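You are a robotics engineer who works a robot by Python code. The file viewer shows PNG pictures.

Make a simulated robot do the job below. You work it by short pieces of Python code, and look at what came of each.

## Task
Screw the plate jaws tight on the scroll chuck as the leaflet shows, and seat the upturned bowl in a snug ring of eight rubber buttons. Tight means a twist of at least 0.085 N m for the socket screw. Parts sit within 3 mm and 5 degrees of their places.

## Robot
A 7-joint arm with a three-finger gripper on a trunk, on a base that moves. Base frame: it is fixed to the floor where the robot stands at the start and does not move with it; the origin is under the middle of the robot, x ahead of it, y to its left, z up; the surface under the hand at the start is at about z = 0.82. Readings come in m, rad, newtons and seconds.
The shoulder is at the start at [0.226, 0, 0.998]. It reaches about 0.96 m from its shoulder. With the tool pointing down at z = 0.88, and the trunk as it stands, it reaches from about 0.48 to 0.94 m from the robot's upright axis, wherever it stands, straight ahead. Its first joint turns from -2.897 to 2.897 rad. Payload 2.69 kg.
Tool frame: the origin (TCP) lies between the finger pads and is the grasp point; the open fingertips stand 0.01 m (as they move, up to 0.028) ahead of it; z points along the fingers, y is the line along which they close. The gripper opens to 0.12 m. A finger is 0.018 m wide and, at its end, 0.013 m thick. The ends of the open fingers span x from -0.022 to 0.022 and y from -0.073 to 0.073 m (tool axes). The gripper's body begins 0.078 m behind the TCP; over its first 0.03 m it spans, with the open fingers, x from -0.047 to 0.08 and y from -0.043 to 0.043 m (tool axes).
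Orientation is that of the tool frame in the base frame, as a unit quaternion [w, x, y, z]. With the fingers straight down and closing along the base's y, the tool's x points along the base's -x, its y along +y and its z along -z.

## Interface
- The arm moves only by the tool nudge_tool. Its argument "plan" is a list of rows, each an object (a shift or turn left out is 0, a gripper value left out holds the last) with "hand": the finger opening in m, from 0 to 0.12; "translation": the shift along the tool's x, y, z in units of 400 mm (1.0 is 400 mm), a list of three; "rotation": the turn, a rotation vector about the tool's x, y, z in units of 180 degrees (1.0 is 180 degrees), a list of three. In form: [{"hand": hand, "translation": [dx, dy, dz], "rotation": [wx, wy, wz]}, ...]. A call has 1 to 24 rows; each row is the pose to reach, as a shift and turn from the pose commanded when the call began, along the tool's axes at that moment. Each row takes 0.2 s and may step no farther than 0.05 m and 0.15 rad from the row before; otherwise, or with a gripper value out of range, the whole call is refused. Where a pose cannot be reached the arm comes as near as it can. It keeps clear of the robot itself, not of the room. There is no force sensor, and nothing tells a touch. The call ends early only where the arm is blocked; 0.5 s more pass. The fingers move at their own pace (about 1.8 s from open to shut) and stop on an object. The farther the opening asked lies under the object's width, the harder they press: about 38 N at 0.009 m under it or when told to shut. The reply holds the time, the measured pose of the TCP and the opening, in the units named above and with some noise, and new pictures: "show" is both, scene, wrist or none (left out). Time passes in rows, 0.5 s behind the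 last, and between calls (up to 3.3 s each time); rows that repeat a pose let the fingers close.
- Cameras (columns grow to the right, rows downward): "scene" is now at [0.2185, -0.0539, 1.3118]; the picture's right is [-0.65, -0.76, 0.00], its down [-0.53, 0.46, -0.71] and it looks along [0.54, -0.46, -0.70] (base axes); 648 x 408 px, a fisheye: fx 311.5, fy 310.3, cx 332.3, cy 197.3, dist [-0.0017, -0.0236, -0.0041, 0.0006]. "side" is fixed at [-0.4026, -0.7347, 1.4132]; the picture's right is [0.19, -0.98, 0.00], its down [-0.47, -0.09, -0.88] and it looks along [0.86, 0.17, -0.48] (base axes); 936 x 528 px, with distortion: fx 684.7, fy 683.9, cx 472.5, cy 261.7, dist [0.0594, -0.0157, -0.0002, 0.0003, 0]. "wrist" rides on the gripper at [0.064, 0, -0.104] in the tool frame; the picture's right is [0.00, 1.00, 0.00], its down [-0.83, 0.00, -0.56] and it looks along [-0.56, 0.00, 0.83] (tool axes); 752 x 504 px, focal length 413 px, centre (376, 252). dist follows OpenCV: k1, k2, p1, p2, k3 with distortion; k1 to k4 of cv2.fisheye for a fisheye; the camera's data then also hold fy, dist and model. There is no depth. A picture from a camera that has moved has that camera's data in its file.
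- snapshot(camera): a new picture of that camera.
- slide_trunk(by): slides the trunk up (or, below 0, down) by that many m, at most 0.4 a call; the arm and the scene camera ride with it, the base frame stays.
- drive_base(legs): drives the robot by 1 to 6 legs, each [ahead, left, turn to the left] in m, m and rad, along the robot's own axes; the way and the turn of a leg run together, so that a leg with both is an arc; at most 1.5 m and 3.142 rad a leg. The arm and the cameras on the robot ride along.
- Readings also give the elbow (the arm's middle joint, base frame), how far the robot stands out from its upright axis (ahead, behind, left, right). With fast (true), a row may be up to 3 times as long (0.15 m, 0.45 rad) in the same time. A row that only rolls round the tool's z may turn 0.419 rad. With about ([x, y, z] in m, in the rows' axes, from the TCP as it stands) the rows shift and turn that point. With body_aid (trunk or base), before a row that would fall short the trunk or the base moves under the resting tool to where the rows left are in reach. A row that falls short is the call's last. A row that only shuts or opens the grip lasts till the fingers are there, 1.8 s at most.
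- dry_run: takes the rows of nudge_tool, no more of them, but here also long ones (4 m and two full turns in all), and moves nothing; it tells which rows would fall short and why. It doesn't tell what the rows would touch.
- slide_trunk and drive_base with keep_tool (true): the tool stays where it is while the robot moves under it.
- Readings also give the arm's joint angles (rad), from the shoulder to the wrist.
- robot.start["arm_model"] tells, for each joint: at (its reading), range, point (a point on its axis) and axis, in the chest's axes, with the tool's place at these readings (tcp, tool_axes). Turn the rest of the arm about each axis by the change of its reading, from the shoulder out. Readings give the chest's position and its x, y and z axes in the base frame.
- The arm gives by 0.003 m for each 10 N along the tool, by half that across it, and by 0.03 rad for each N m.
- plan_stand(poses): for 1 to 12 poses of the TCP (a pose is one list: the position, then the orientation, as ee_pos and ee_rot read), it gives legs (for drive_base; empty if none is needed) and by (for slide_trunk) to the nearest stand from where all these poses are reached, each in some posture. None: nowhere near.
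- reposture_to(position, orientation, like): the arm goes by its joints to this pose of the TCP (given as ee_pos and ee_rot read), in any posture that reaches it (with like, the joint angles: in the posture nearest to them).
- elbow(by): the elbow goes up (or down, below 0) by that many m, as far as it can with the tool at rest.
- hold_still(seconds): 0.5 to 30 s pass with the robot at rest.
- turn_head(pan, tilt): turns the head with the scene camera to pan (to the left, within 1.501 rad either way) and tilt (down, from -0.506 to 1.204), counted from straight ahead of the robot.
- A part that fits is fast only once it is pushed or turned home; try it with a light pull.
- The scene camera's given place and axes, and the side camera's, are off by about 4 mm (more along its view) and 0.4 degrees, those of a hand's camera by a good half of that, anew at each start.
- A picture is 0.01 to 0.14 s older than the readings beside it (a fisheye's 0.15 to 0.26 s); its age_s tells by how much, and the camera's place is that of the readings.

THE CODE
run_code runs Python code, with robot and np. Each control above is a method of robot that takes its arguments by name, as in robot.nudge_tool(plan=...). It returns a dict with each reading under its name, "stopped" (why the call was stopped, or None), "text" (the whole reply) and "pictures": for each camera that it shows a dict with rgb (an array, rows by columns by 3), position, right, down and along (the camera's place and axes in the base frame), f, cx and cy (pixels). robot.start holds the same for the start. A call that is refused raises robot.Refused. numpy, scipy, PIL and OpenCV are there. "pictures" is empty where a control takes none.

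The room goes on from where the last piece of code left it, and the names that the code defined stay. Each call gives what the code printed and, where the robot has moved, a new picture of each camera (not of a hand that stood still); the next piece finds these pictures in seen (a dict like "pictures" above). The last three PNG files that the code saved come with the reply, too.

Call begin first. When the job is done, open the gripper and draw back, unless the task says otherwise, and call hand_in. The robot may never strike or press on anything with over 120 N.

Request:
begin()

```text
The code runs in /workdir/runs/start0.
t: 0.0
ee_pos: [0.5492, -0.0317, 1.1184]
ee_rot: [0.0, 0.0, 1.0, 0.001]
gripper_width: 0.12
joint angles: [-1.031, 2.035, 0.852, 1.878, 0.838, 2.011, 1.946]
elbow: [0.4081, 0.2539, 1.1805]
trunk travel left (down, up): [-0.575, 0.038]
robot x, y, heading: [-0.0001, 0.0026, -0.0]
stands out: [0.596, 0.306, 0.32, 0.306]
chest position: [0.1252, 0.0002, 0.9975]
chest axes: [[1.0, 0.0, 0.0], [0.0, 1.0, 0.0], [0.0, 0.0, 1.0]]
head pan, tilt: [-0.71, 0.778]
at 0 s; pictures: scene, wrist, side
```

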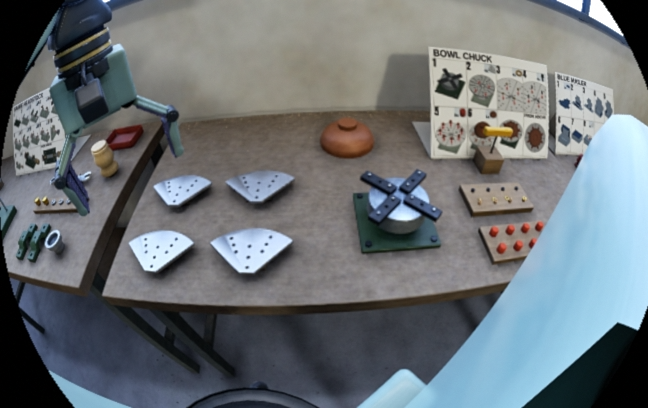

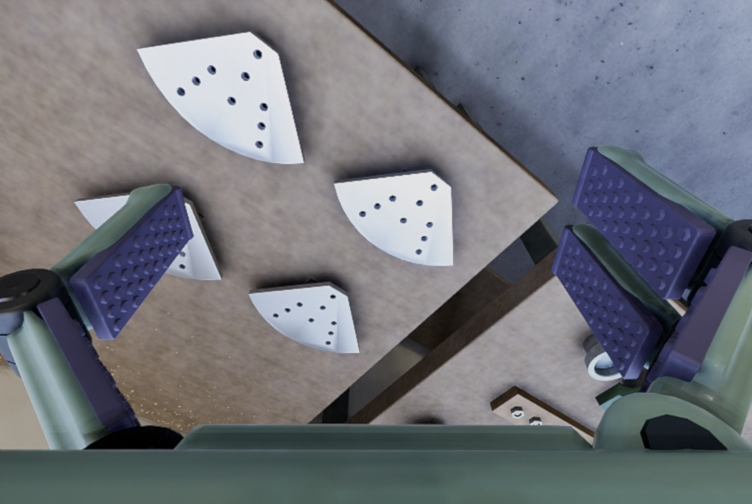

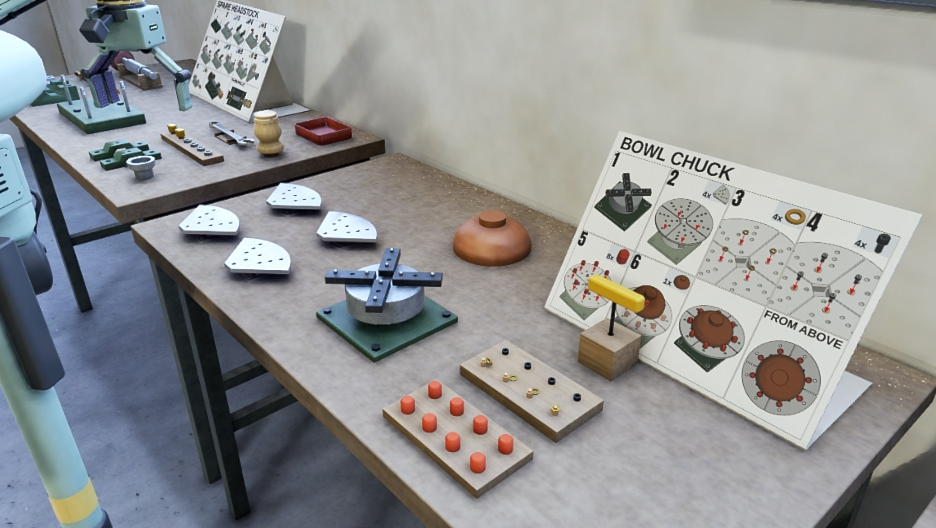

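```python
import numpy as np, cv2
from PIL import Image
s=robot.start
for k,v in s.items():
    if k=='pictures':
        for c,p in v.items():
            print(c,{a:(b if a!='rgb' else b.shape) for a,b in p.items()})
    else: print(k,v)
im=s['pictures']['side']['rgb']
c=im[120:460,540:930]
Image.fromarray(cv2.resize(c,None,fx=3.5,fy=3.5,interpolation=cv2.INTER_CUBIC)).save('a.png')
c=im[230:510,300:660]
Image.fromarray(cv2.resize(c,None,fx=3.5,fy=3.5,interpolation=cv2.INTER_CUBIC)).save('b.png')
```

```text
stopped None
text t: 0.0
ee_pos: [0.5492, -0.0317, 1.1184]
ee_rot: [0.0, 0.0, 1.0, 0.001]
gripper_width: 0.12
joint angles: [-1.031, 2.035, 0.852, 1.878, 0.838, 2.011, 1.946]
elbow: [0.4081, 0.2539, 1.1805]
trunk travel left (down, up): [-0.575, 0.038]
robot x, y, heading: [-0.0001, 0.0026, -0.0]
stands out: [0.596, 0.306, 0.32, 0.306]
chest position: [0.1252, 0.0002, 0.9975]
chest axes: [[1.0, 0.0, 0.0], [0.0, 1.0, 0.0], [0.0, 0.0, 1.0]]
head pan, tilt: [-0.71, 0.778]
t 0.0
ee_pos [0.5492, -0.0317, 1.1184]
ee_rot [0.0, 0.0, 1.0, 0.001]
gripper_width 0.12
joint angles [-1.031, 2.035, 0.852, 1.878, 0.838, 2.011, 1.946]
elbow [0.4081, 0.2539, 1.1805]
trunk travel left (down, up) [-0.575, 0.038]
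robot x, y, heading [-0.0001, 0.0026, -0.0]
stands out [0.596, 0.306, 0.32, 0.306]
chest position [0.1252, 0.0002, 0.9975]
chest axes [[1.0, 0.0, 0.0], [0.0, 1.0, 0.0], [0.0, 0.0, 1.0]]
head pan, tilt [-0.71, 0.778]
scene {'position': array([ 0.2185, -0.0539,  1.3118]), 'right': array([-0.6524, -0.7579,  0.    ]), 'down': array([-0.5318,  0.4578, -0.7124]), 'along': array([ 0.54  , -0.4648, -0.7017]), 'f': 311.5, 'cx': 332.3, 'cy': 197.3, 'fy': 310.3, 'dist': array([-0.0017, -0.0236, -0.0041,  0.0006]), 'model': 'fisheye', 'age_s': 0.231, 'rgb': (408, 648, 3)}
wrist {'position': array([ 0.4832, -0.0306,  1.2223]), 'right': array([-5.1e-03,  1.0e+00, -5.0e-04]), 'down': array([0.8312, 0.0045, 0.5559]), 'along': array([ 0.5559,  0.0024, -0.8313]), 'f': 412.7, 'cx': 376.0, 'cy': 252.0, 'age_s': 0.085, 'rgb': (504, 752, 3)}
side {'position': array([-0.4026, -0.7347,  1.4132]), 'right': array([ 0.1922, -0.9814,  0.    ]), 'down': array([-0.4718, -0.0924, -0.8769]), 'along': array([ 0.8605,  0.1685, -0.4807]), 'f': 684.7, 'cx': 472.5, 'cy': 261.7, 'fy': 683.9, 'dist': array([ 0.0594, -0.0157, -0.0002,  0.0003,  0.    ]), 'model': 'radial', 'age_s': 0.08, 'rgb': (528, 936, 3)}
arm_model {'at': [-1.03079, 2.03575, 0.85224, 1.8778, 0.83863, 2.00992, 1.94639], 'range': [[-2.86234, 2.86234], [-1.15192, 2.16421], [-2.56563, 2.56563], [0.03491, 2.56563], [-2.86234, 2.86234], [-2.00713, 2.00713], [-3.00197, 3.00197]], 'point': [[0.1, 0.0, 0.1], [0.1, 0.0, 0.0], [0.1496, 0.0828, 0.0484], [0.2829, 0.2534, 0.1822], [0.3418, 0.1754, 0.2525], [0.4231, -0.0307, 0.3567], [0.4231, -0.0307, 0.2867]], 'axis': [[0.0, 0.0, -1.0], [0.8577, -0.5142, 0.0], [0.4596, 0.7667, 0.4483], [0.7382, -0.049, -0.6728], [0.3318, -0.842, 0.4254], [0.9303, 0.3668, 0.0003], [0.0003, -0.0001, -1.0]], 'slides': [False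, False, False, False, False, False, False], 'tcp': [0.4231, -0.0308, 0.1213], 'tool_axes': [[-1.0, 0.0, -0.0003], [0.0, 1.0, -0.0001], [0.0003, -0.0001, -1.0]]}
at 0 s; pictures: a.png, b.png
```

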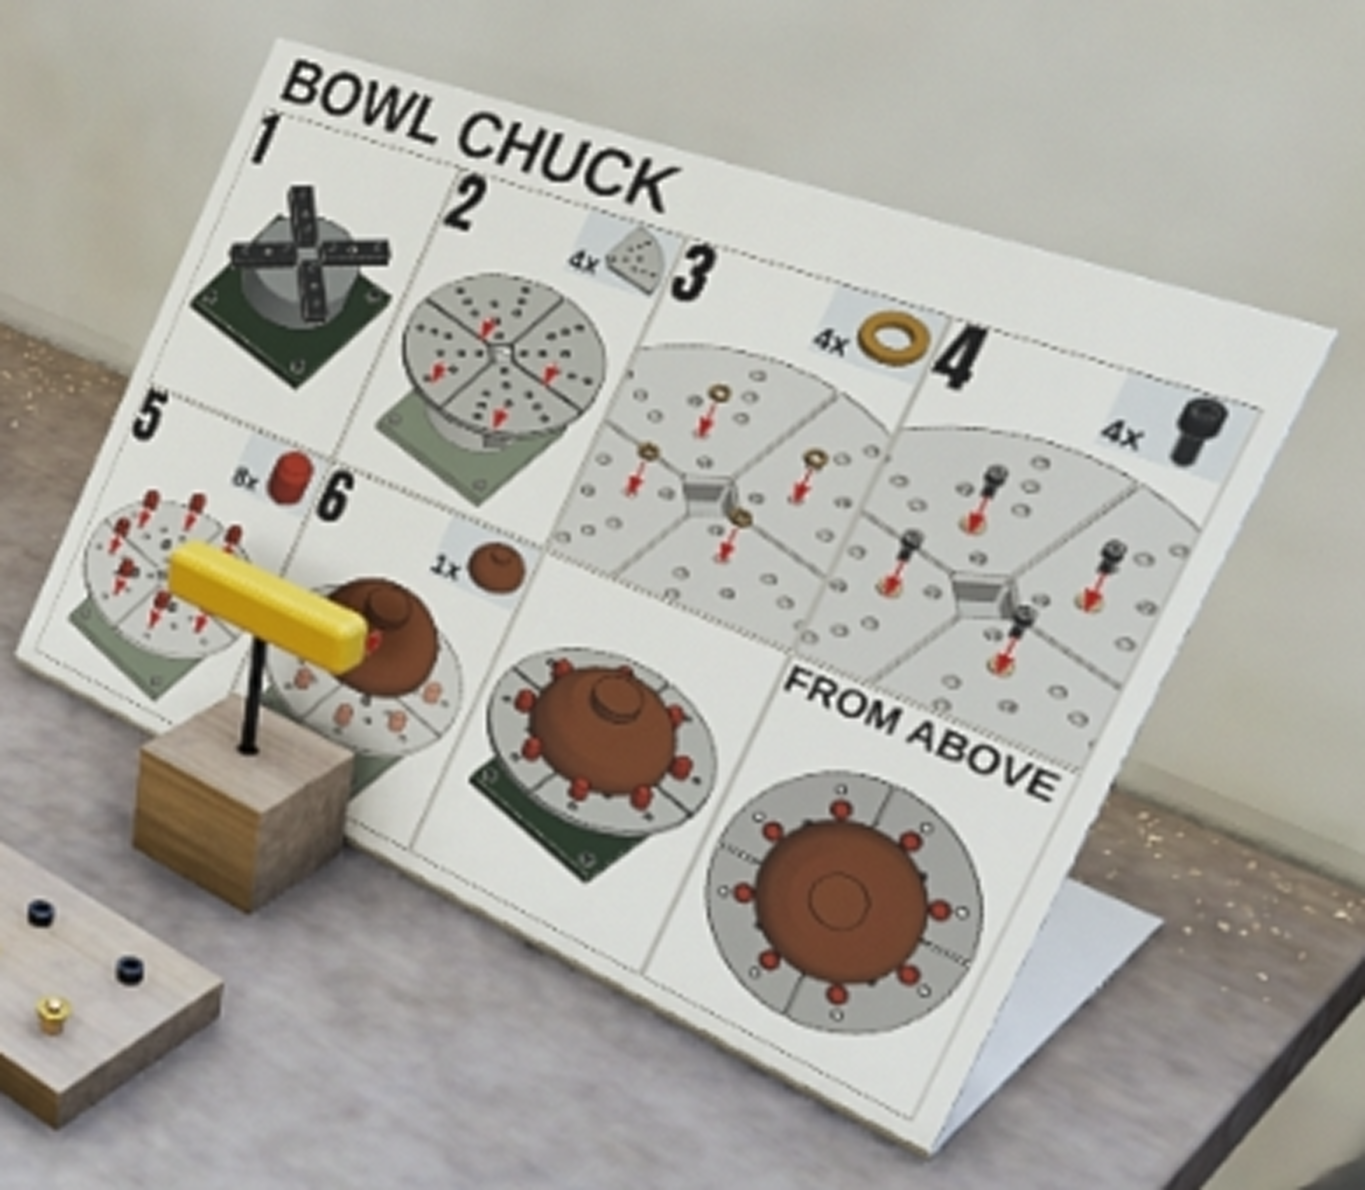

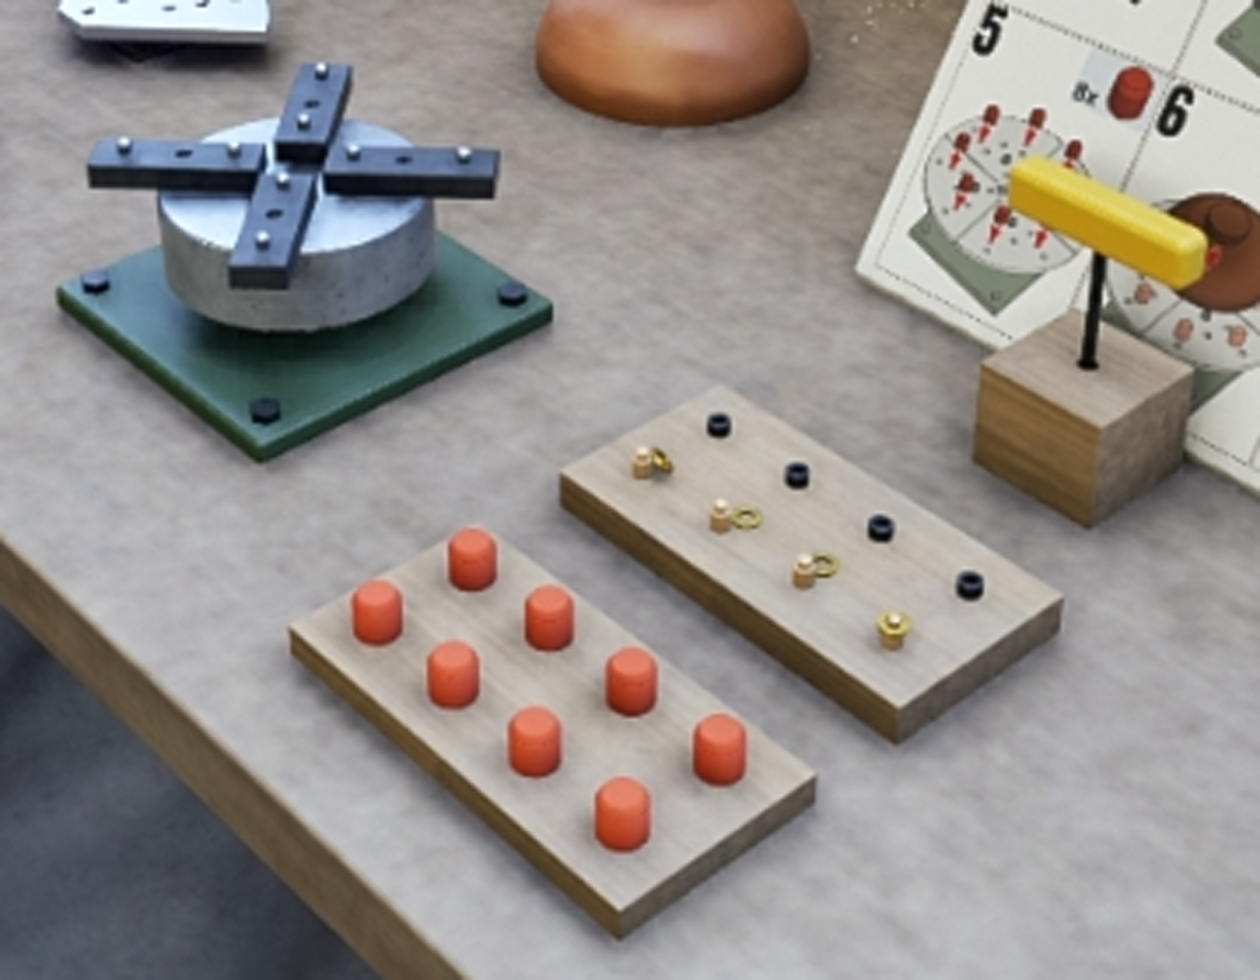

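```python
lib = r'''
import numpy as np, cv2
from PIL import Image
from scipy.spatial.transform import Rotation as Rot
from scipy.optimize import least_squares
np.set_printoptions(precision=4,suppress=True,linewidth=160)
def camR(p): return np.array([p['right'],p['down'],p['along']],float)
def Kmat(p): return np.array([[p['f'],0,p['cx']],[0,p.get('fy',p['f']),p['cy']],[0,0,1.]])
def ray(p,uv):
    uv=np.array(uv,float).reshape(-1,1,2)
    m=p.get('model')
    if m=='fisheye': n=cv2.fisheye.undistortPoints(uv,Kmat(p),np.array(p['dist'],float))
    elif m=='radial': n=cv2.undistortPoints(uv,Kmat(p),np.array(p['dist'],float))
    else: n=cv2.undistortPoints(uv,Kmat(p),None)
    n=n.reshape(-1,2); d=np.c_[n,np.ones(len(n))]@camR(p)
    return d/np.linalg.norm(d,axis=1,keepdims=True)
def onz(p,uv,z):
    d=ray(p,uv); o=np.array(p['position'])
    r=o+d*((z-o[2])/d[:,2])[:,None]
    return r[0] if np.ndim(uv)==1 else r
def proj(p,X):
    X=np.array(X,float); one=X.ndim==1; X=X.reshape(-1,3)
    c=(X-np.array(p['position']))@camR(p).T
    m=p.get('model')
    if m=='fisheye': uv=cv2.fisheye.projectPoints(c.reshape(-1,1,3),np.zeros(3),np.zeros(3),Kmat(p),np.array(p['dist'],float))[0].reshape(-1,2)
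    elif m=='radial': uv=cv2.projectPoints(c,np.zeros(3),np.zeros(3),Kmat(p),np.array(p['dist'],float))[0].reshape(-1,2)
    else: uv=c[:,:2]/c[:,2:]*p['f']+[p['cx'],p['cy']]
    return uv[0] if one else uv
def tri(obs):
    A=np.zeros((3,3));b=np.zeros(3)
    for p,uv in obs:
        d=ray(p,uv)[0];M=np.eye(3)-np.outer(d,d);A+=M;b+=M@np.array(p['position'])
    X=np.linalg.solve(A,b)
    return X,[np.round(proj(p,X)-np.array(uv),1) for p,uv in obs]
def save(im,name): Image.fromarray(np.ascontiguousarray(im)).save(name)
def crop(p,x0,y0,x1,y1,k=4,name=None,grid=True):
    im=p['rgb'] if isinstance(p,dict) else p
    x0,y0,x1,y1=[int(round(v)) for v in (x0,y0,x1,y1)]
    x0=max(x0,0);y0=max(y0,0)
    c=cv2.resize(im[y0:y1,x0:x1],None,fx=k,fy=k,interpolation=cv2.INTER_CUBIC)
    if grid:
        st=10 if k>=5 else (20 if k>=2.5 else 50)
        for x in range((x0//st+1)*st,x1,st):
            X=int((x-x0+.5)*k);cv2.line(c,(X,0),(X,8),(255,255,0),1);cv2.putText(c,str(x),(X-12,20),0,.4,(255,255,0),1)
        for y in range((y0//st+1)*st,y1,st):
            Y=int((y-y0+.5)*k);cv2.line(c,(0,Y),(8,Y),(255,255,0),1);cv2.putText(c,str(y),(10,Y+4),0,.4,(255,255,0),1)
    if name: save(c,name)
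    return c
def q2R(q): return Rot.from_quat([q[1],q[2],q[3],q[0]]).as_matrix()
def R2q(R):
    q=Rot.from_matrix(R).as_quat(); return [float(q[3]),float(q[0]),float(q[1]),float(q[2])]
'''
open('lib.py','w').write(lib); exec(lib)
S=robot.start['pictures']
sc,sd,wr=S['scene'],S['side'],S['wrist']
print('table corner',tri([(sc,(103,297)),(sd,(132,227)),(wr,(557,200))]))
print('bowl top',tri([(sc,(347,122)),(sd,(492,216))]))
print('key',tri([(sc,(497,131)),(sd,(616,293))]))
print('chuck',tri([(sc,(400,196)),(sd,(384,274))]))
for n,uv in dict(edge1=(300,309),edge2=(500,290),pl1=(160,248),pl2=(250,248),pl3=(183,189),pl4=(260,185),butt=(515,240),wash=(497,197),back1=(170,122),back2=(420,110)).items():
    print(n,onz(sc,uv,0.82))
print(onz(sd,[(132,227),(455,527),(400,153),(935,380),(545,308),(806,447)],0.82))
crop(sc,100,90,580,320,3,'a.png')
```

```text
table corner (array([0.6919, 0.1748, 0.8078]), [array([1.6, 0. ]), array([-0.9, -0.1]), array([2. , 1.8])])
bowl top (array([ 0.7348, -0.5503,  0.883 ]), [array([0.1, 1.6]), array([ 0.9, -2.3])])
key (array([ 0.4119, -0.7738,  0.936 ]), [array([0.1, 1.8]), array([ 1.4, -3.3])])
chuck (array([ 0.4549, -0.43  ,  0.898 ]), [array([-0. , -0.3]), array([-0.2,  0.3])])
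edge1 [ 0.4261 -0.1598  0.82  ]
edge2 [ 0.1928 -0.4578  0.82  ]
pl1 [0.7202 0.002  0.82  ]
pl2 [ 0.5944 -0.1618  0.82  ]
pl3 [ 0.8651 -0.1141  0.82  ]
pl4 [ 0.7416 -0.2761  0.82  ]
butt [ 0.2287 -0.5991  0.82  ]
wash [ 0.3296 -0.6919  0.82  ]
back1 [ 1.259  -0.1935  0.82  ]
back2 [ 0.7246 -0.884   0.82  ]
[[ 0.6699  0.1546  0.82  ]
 [ 0.0862 -0.6202  0.82  ]
 [ 1.1862 -0.2366  0.82  ]
 [ 0.4535 -1.2008  0.82  ]
 [ 0.5299 -0.6705  0.82  ]
 [ 0.2839 -1.0056  0.82  ]]
at 0 s; pictures: a.png
```

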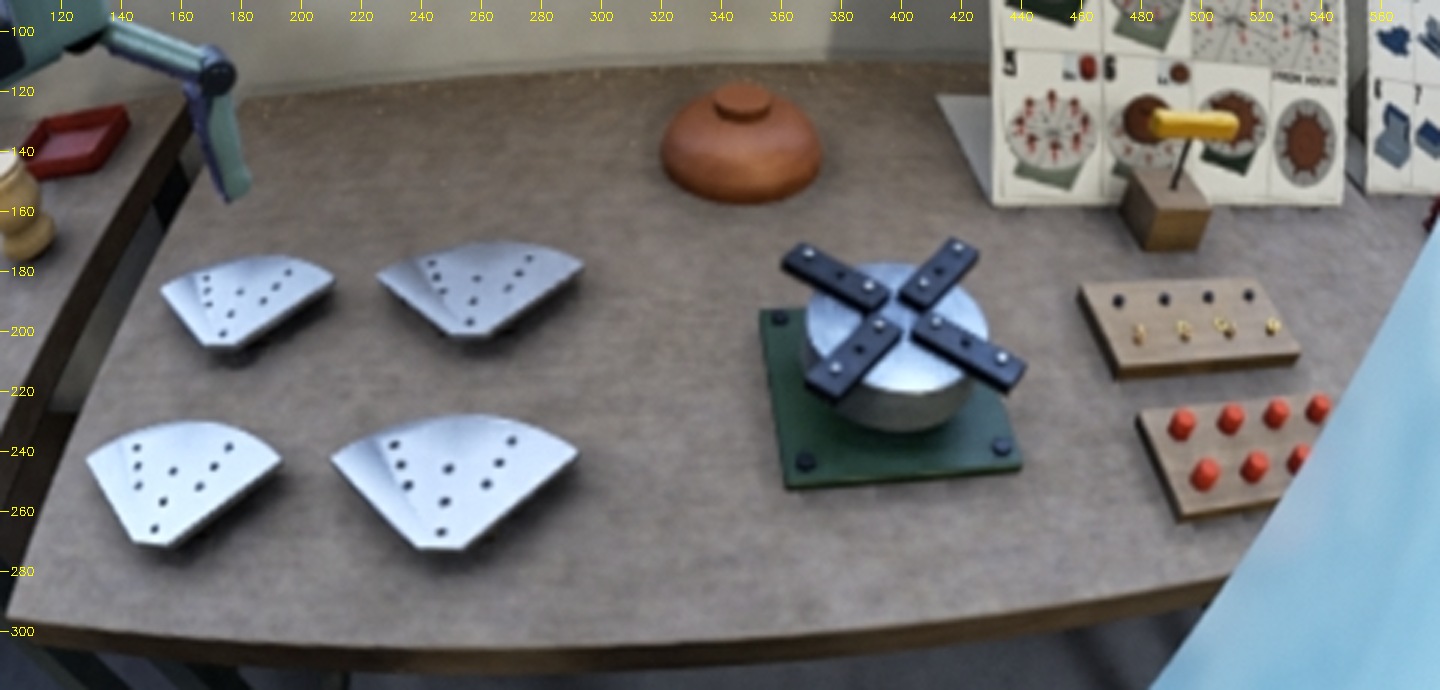

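```python
r=robot.drive_base(legs=[[0,0,-0.646]])
print(r['text'])
L=[]
for i in range(8):
    r=robot.hold_still(seconds=0.5); L.append(r['ee_pos']+r['ee_rot']+r['robot x, y, heading']+[r['gripper_width']]+r['chest position'])
L=np.array(L);print(L);print(L.std(0))
r=robot.turn_head(pan=0,tilt=0.8)
r=robot.snapshot(camera='wrist');print(r.keys());print(r['text'])
```

```text
t: 2.0
ee_pos: [0.4211, -0.3531, 1.1202]
ee_rot: [0.001, 0.314, 0.949, 0.002]
gripper_width: 0.12
joint angles: [-1.03, 2.037, 0.853, 1.878, 0.84, 2.011, 1.946]
elbow: [0.4786, -0.0413, 1.1809]
trunk travel left (down, up): [-0.575, 0.038]
robot x, y, heading: [-0.0008, 0.0026, -0.639]
stands out: [0.596, 0.306, 0.32, 0.306]
chest position: [0.1008, -0.0754, 0.998]
chest axes: [[0.8027, -0.5964, 0.0], [0.5964, 0.8027, 0.0003], [-0.0002, -0.0003, 1.0]]
head pan, tilt: [-0.71, 0.778]
[[ 0.4231 -0.3511  1.1185  0.      0.314   0.949   0.     -0.0008  0.0026 -0.637   0.12    0.101  -0.075   0.998 ]
 [ 0.4231 -0.3512  1.1184  0.      0.314   0.949   0.     -0.0008  0.0026 -0.639   0.12    0.101  -0.075   0.998 ]
 [ 0.4231 -0.3512  1.1185  0.      0.314   0.949   0.     -0.0008  0.0026 -0.639   0.12    0.101  -0.075   0.998 ]
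 [ 0.4231 -0.3512  1.1185  0.      0.314   0.949   0.     -0.0008  0.0026 -0.639   0.12    0.101  -0.075   0.998 ]
 [ 0.4231 -0.3512  1.1185  0.      0.314   0.949   0.     -0.0008  0.0026 -0.639   0.12    0.101  -0.075   0.998 ]
 [ 0.4231 -0.3512  1.1185  0.      0.314   0.949   0.     -0.0008  0.0026 -0.639   0.12    0.101  -0.075   0.998 ]
 [ 0.4231 -0.3512  1.1185  0.      0.314   0.949   0.     -0.0008  0.0026 -0.639   0.12    0.101  -0.075   0.998 ]
 [ 0.4231 -0.3512  1.1185  0.      0.314   0.949   0.     -0.0008  0.0026 -0.639   0.12    0.101  -0.075   0.998 ]]
[0.     0.     0.     0.     0.     0.     0.     0.     0.     0.0007 0.     0.     0.     0.    ]
dict_keys(['stopped', 'text', 'taken', 'pictures'])
taken
at 8 s; pictures: scene, wrist, side
```

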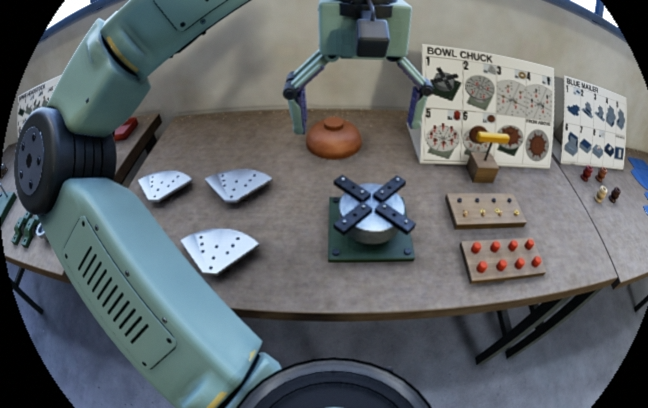

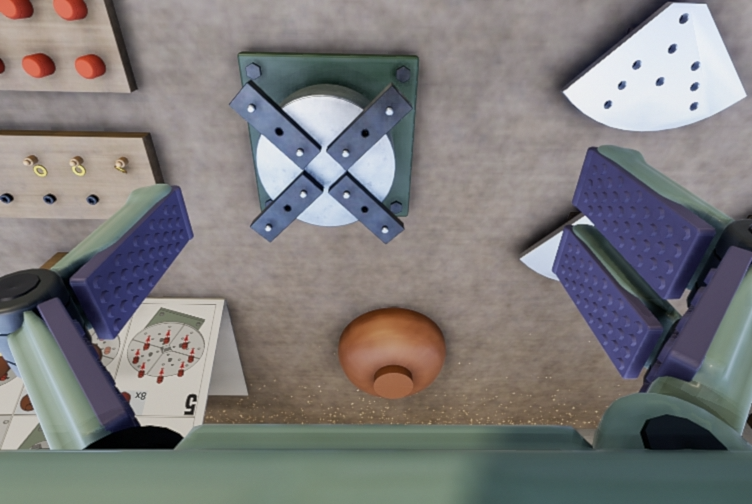

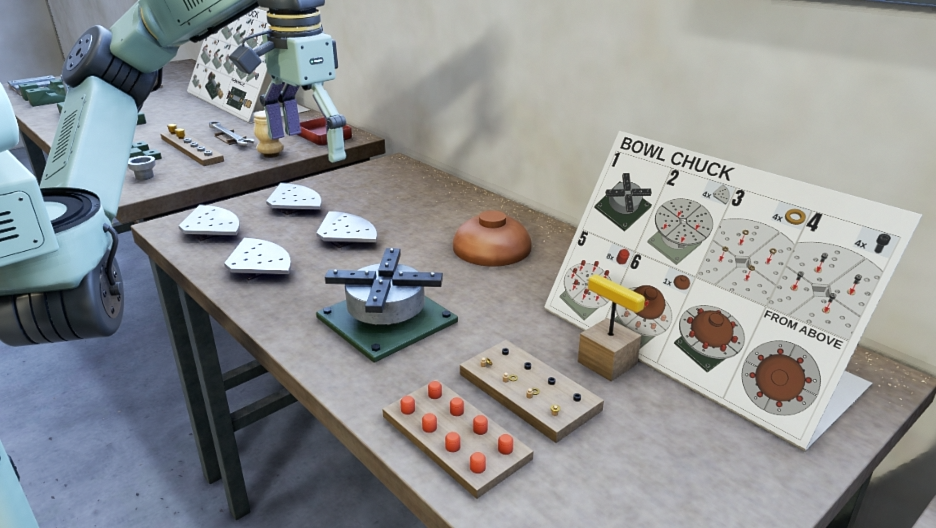

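```python
lib2 = r'''
import pickle,os
TH=0.646
WB=Rot.from_euler('z',TH).as_matrix()   # base -> bench frame
R0=np.diag([-1.,1,-1])
def Rz(a): return Rot.from_euler('z',a,degrees=True).as_matrix()
def Ry(a): return Rot.from_euler('y',a,degrees=True).as_matrix()
def Rx(a): return Rot.from_euler('x',a,degrees=True).as_matrix()
def RT(yaw=0,tilt=0,roll=0): return Rz(yaw)@R0@Ry(-tilt)@Rx(roll)  # tilt>0: fingers point away from the camera side
def yawof(R): return np.degrees(np.arctan2(-R[0,1],R[1,1]))
def toW(p):
    q=dict(p)
    for k in ('position','right','down','along'): q[k]=WB@np.array(p[k],float)
    return q
class St: pass
def upd(r):
    st.r=r; st.p=WB@np.array(r['ee_pos']); st.R=WB@q2R(r['ee_rot']); st.w=r['gripper_width']; st.q=np.array(r['joint angles'])
    if r.get('stopped'): print('STOPPED:',r['stopped'])
    return r
def sync(): st.cp=st.p.copy(); st.cR=st.R.copy()
def wait(t=0.5): return upd(robot.hold_still(seconds=t))
def rows_for(poses,hand=None,cp=None,cR=None):
    cp=st.cp if cp is None else cp; cR=st.cR if cR is None else cR
    out=[]
    for P in poses:
        p,R=P[0],P[1]
        row={'translation':[float(v) for v in cR.T@(np.array(p)-cp)/0.4],'rotation':[float(v) for v in Rot.from_matrix(cR.T@R).as_rotvec()/np.pi]}
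        h=P[2] if len(P)>2 else hand
        if h is not None: row['hand']=float(h)
        out.append(row)
    return out
def run(poses,hand=None,chunk=24):
    i=0
    while i<len(poses):
        n=min(chunk,len(poses)-i)
        while n>1 and max(Rot.from_matrix(st.cR.T@P[1]).magnitude() for P in poses[i:i+n])>3.0: n-=1
        r=upd(robot.nudge_tool(plan=rows_for(poses[i:i+n],hand)))
        st.cp=np.array(poses[i+n-1][0],float); st.cR=poses[i+n-1][1].copy()
        if r.get('stopped') or np.linalg.norm(st.p-st.cp)>0.02:
            print(r['text']); sync(); raise RuntimeError('stopped')
        i+=n
    return r
def interp(p0,R0_,p1,R1,step=0.03,astep=0.12,ease=True):
    rv=Rot.from_matrix(R0_.T@R1).as_rotvec()
    n=max(1,int(np.ceil(max(np.linalg.norm(p1-p0)/step,np.linalg.norm(rv)/astep)-1e-9)))
    ts=np.arange(1,n+1)/n
    if ease and n>=3:
        w=np.r_[0.5,np.ones(n-1),0.5]; ts=np.cumsum(w)/w.sum()
    return [(p0+(p1-p0)*t,R0_@Rot.from_rotvec(rv*t).as_matrix()) for t in ts]
def go(p=None,R=None,hand=None,step=0.03,astep=0.12,fine=0):
    p=st.cp.copy() if p is None else np.array(p,float); R=st.cR.copy() if R is None else R
    run(interp(st.cp,st.cR,p,R,step,astep),hand)
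    for k in range(fine):
        wait(0.5)
        if np.linalg.norm(st.p-p)<0.00015 and Rot.from_matrix(st.R.T@R).magnitude()<0.002: break
        sync(); run([(p,R)])
def rel(d,**k): go(st.cp+np.array(d,float),**k)
def grip(w,n=1):
    run([(st.cp,st.cR)]*n,w); return st.w
def dry(poses): return robot.dry_run(plan=rows_for(poses))['text']
def info(t=''):
    print(t,'p',st.p,'err(mm)',np.round((st.p-st.cp)*1e3,2),'yaw %.2f'%yawof(st.R),'z',st.R[:,2],'rerr',np.round(np.degrees(Rot.from_matrix(st.R@st.cR.T).as_rotvec()),2),'w',st.w,'q',st.q)
def snap(cam='wrist',tag=None):
    p=toW(robot.snapshot(camera=cam)['pictures'][cam]); p['tp']=st.p.copy(); p['tR']=st.R.copy(); p['w']=st.w; p['q']=st.q.copy(); p['cam']=cam
    if tag: PIC[tag]=p
    return p
'''
open('lib2.py','w').write(lib2); exec(lib2)
st=St(); PIC={}
wait(); sync(); info()
p=snap(tag='w0')
print('cam in tool',st.R.T@(p['position']-st.p), camR(p)@st.R)
print(RT(0,25)[:,2])
print(dry([(np.array([0.66,-0.30,1.10]),RT(0,25))]))
print(dry([(np.array([0.66,-0.45,1.10]),RT(0,25))]))
```

```text
p [ 0.5493 -0.0257  1.1185] err(mm) [0. 0. 0.] yaw 0.40 z [ 0.  0. -1.] rerr [0. 0. 0.] w 0.12 q [-1.031  2.035  0.852  1.878  0.838  2.011  1.946]
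cam in tool [ 0.066  -0.0005 -0.1031] [[ 0.0069  0.9999 -0.0004]
 [-0.8303  0.0055 -0.5573]
 [-0.5573  0.0041  0.8302]]
[ 0.4226  0.     -0.9063]
every row is in reach
every row is in reach
at 8 s; pictures: scene, wrist, side
```

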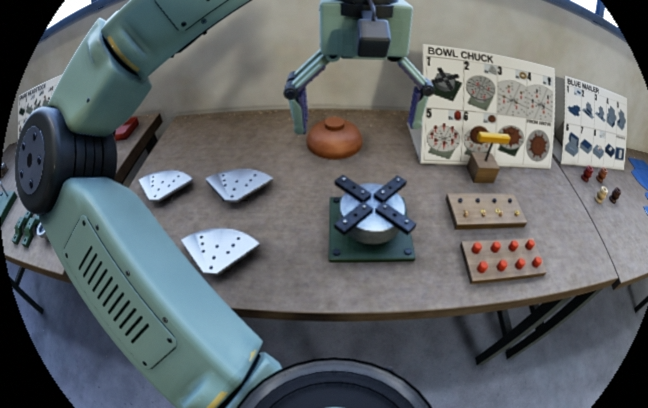

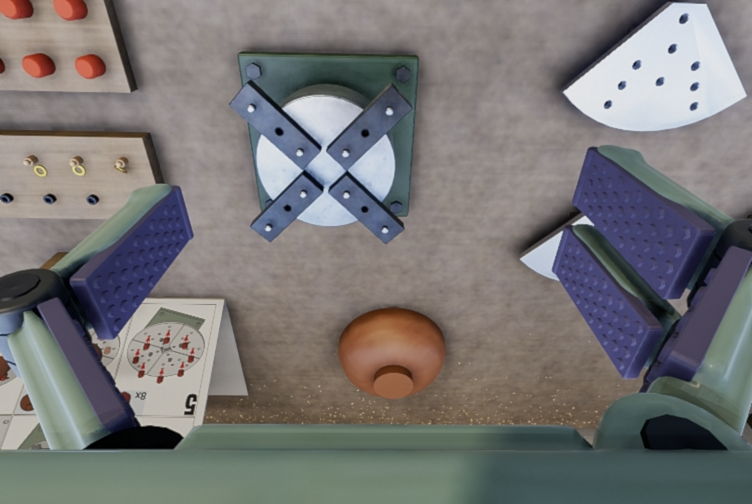

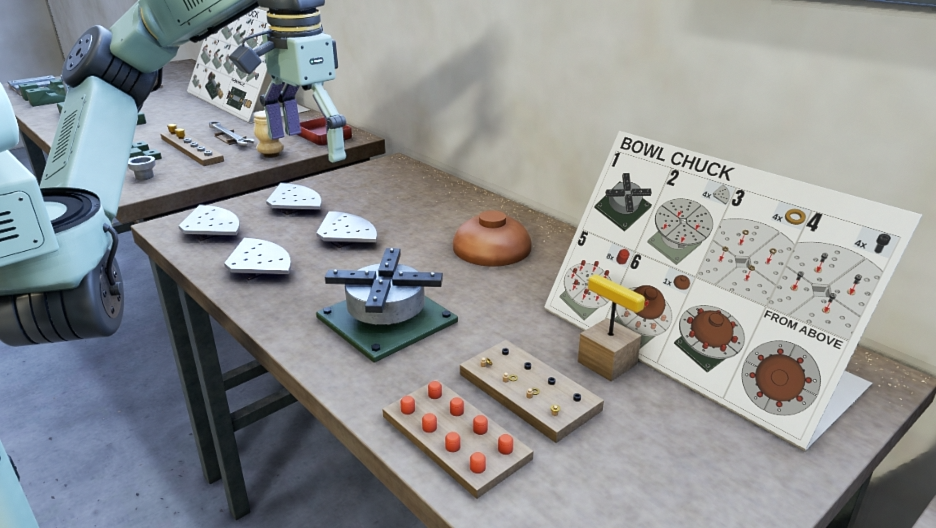

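```python
go([0.66,-0.30,1.10],RT(0,20));wait();info()
go([0.76,-0.33,1.04],RT(0,20));wait();info()
p=snap(tag='leaf1')
save(cv2.resize(p['rgb'][::-1,::-1],None,fx=2,fy=2,interpolation=cv2.INTER_CUBIC),'a.png')
go([0.76,-0.50,1.04],RT(0,20));wait();info()
p=snap(tag='leaf2')
save(cv2.resize(p['rgb'][::-1,::-1],None,fx=2,fy=2,interpolation=cv2.INTER_CUBIC),'b.png')
```

```text
p [ 0.6594 -0.3012  1.1028] err(mm) [-0.65 -1.15  2.8 ] yaw -0.02 z [ 0.3419  0.0022 -0.9397] rerr [ 0.14  0.01 -0.02] w 0.12 q [-0.194  2.094  1.21   1.529  1.393  1.866  1.738]
 p [ 0.7605 -0.3313  1.0421] err(mm) [ 0.51 -1.34  2.1 ] yaw 0.07 z [ 0.3408  0.     -0.9401] rerr [-0.02  0.07  0.07] w 0.12 q [-0.056  1.995  1.393  1.262  1.545  1.744  1.93 ]
 p [ 0.7595 -0.4956  1.0414] err(mm) [-0.48  4.36  1.4 ] yaw -0.02 z [ 0.3401  0.0015 -0.9404] rerr [ 0.1   0.12 -0.02] w 0.12 q [0.771 1.948 1.625 0.127 1.742 1.712 2.313]
at 16 s; pictures: scene, wrist, side, a.png, b.png
```

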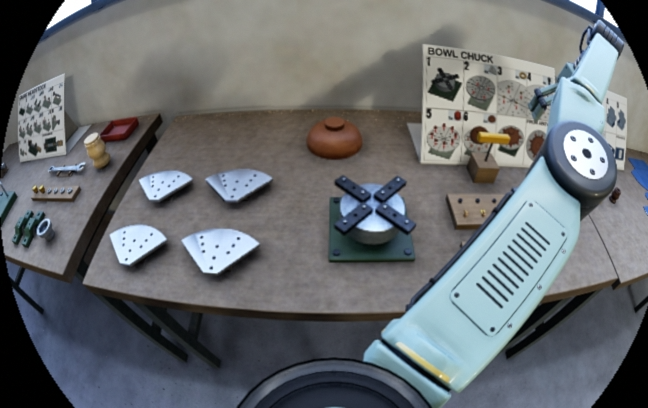

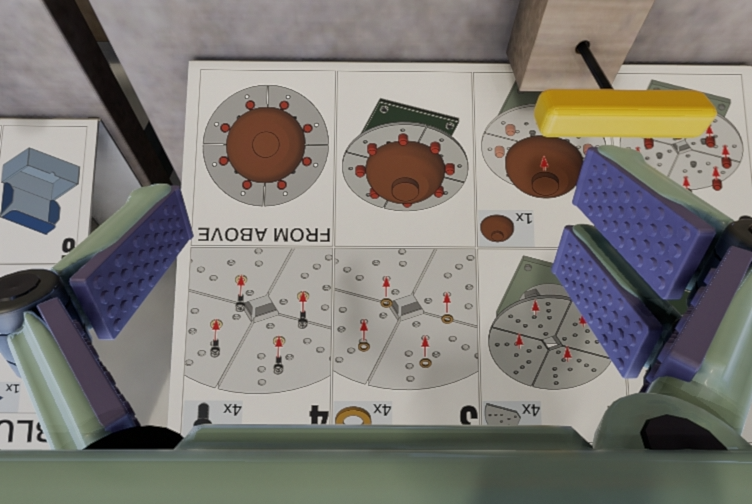

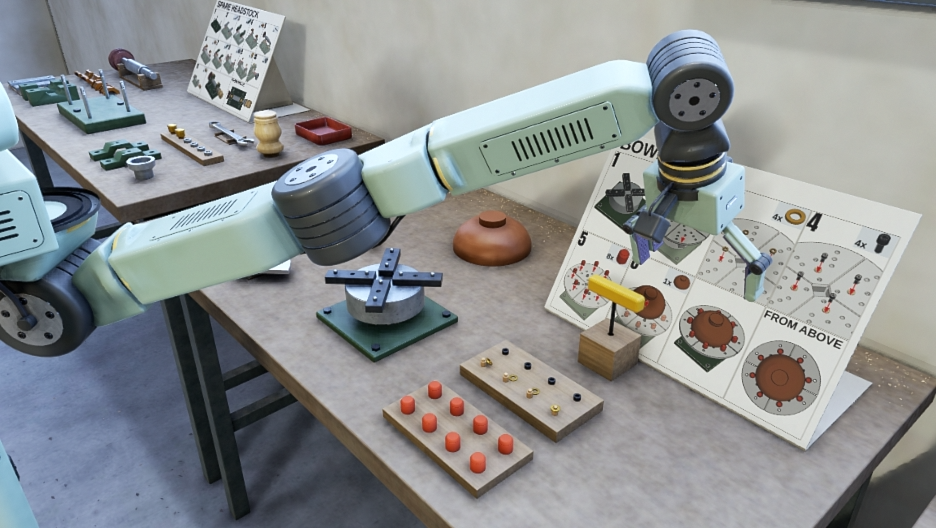

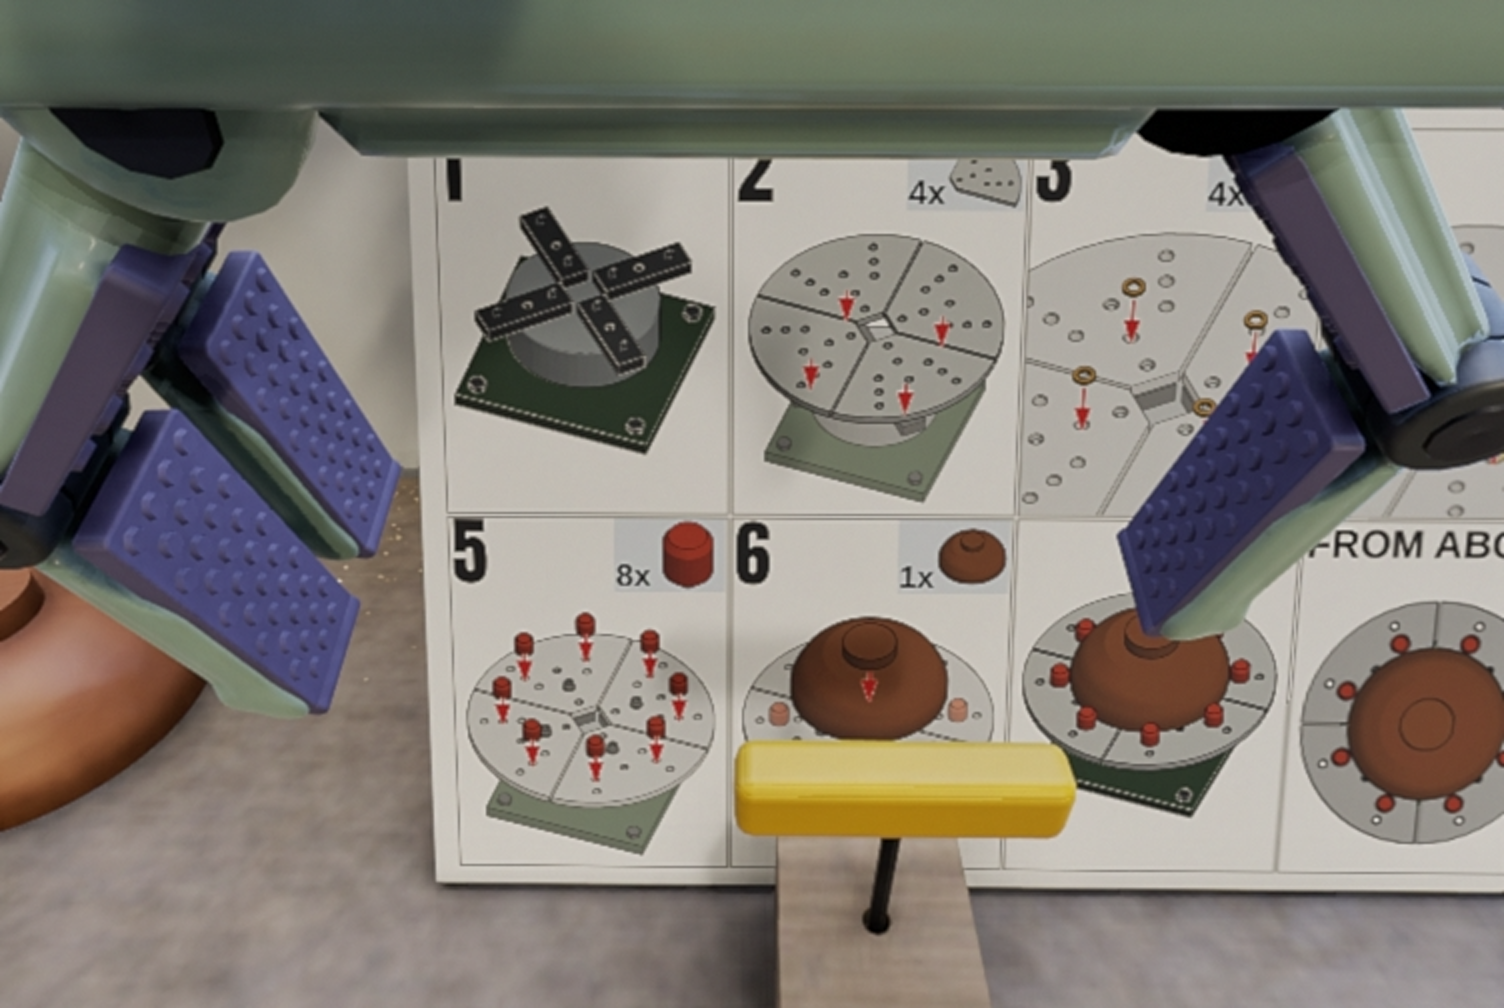

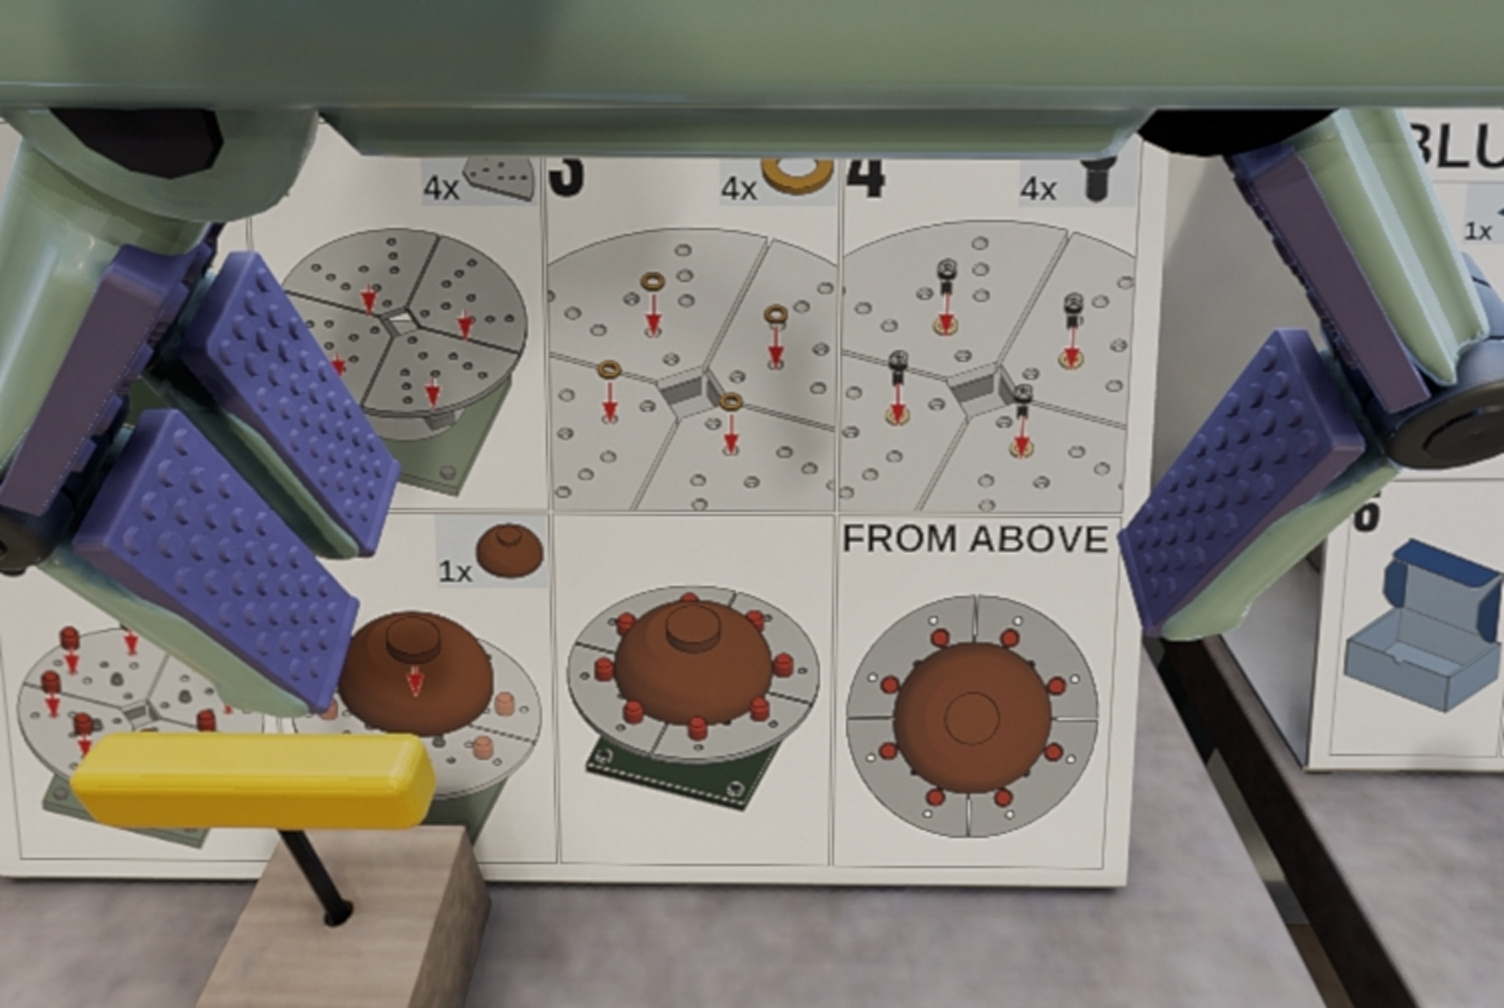

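```python
go([0.64,-0.38,1.06],RT(0,0));info()
go([0.66,-0.36,0.93],RT(0,-10),fine=2);info()
p=snap(tag='wb1')
save(cv2.resize(p['rgb'],None,fx=2,fy=2,interpolation=cv2.INTER_CUBIC),'a.png')
go([0.53,-0.34,0.94],RT(0,-10),fine=2);info()
p=snap(tag='bb1')
save(cv2.resize(p['rgb'],None,fx=2,fy=2,interpolation=cv2.INTER_CUBIC),'b.png')
go([0.55,-0.30,1.02],RT(0,-10))
go([0.61,-0.07,1.02],RT(0,-10))
go([0.61,-0.07,0.96],RT(0,-10),fine=2);info()
p=snap(tag='c1')
save(cv2.resize(p['rgb'],None,fx=2,fy=2,interpolation=cv2.INTER_CUBIC),'c.png')
```

```text
p [ 0.6391 -0.3776  1.0611] err(mm) [-0.87  2.36  1.1 ] yaw -0.07 z [ 0.0063  0.     -1.    ] rerr [ 0.   -0.36 -0.07] w 0.12 q [0.093 1.962 1.267 1.204 1.295 1.974 1.738]
 p [ 0.659  -0.3614  0.9289] err(mm) [-1.03 -1.43 -1.1 ] yaw 0.29 z [-0.1701 -0.0006 -0.9854] rerr [ 0.01 -0.21  0.29] w 0.12 q [-0.002  1.822  1.452  1.281  1.192  1.794  1.794]
 p [ 0.531  -0.3376  0.94  ] err(mm) [ 1.01  2.45 -0.  ] yaw -0.04 z [-0.1701 -0.0064 -0.9854] rerr [-0.38 -0.21 -0.04] w 0.12 q [-0.141  1.847  1.342  1.756  1.082  1.71   1.452]
 p [ 0.6132 -0.0705  0.9601] err(mm) [ 3.18 -0.47  0.1 ] yaw -0.14 z [-0.1802  0.005  -0.9836] rerr [ 0.27  0.38 -0.13] w 0.12 q [-0.834  1.868  1.26   1.899  1.016  1.833  1.965]
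at 32 s; pictures: scene, wrist, side, a.png, b.png, c.png
```

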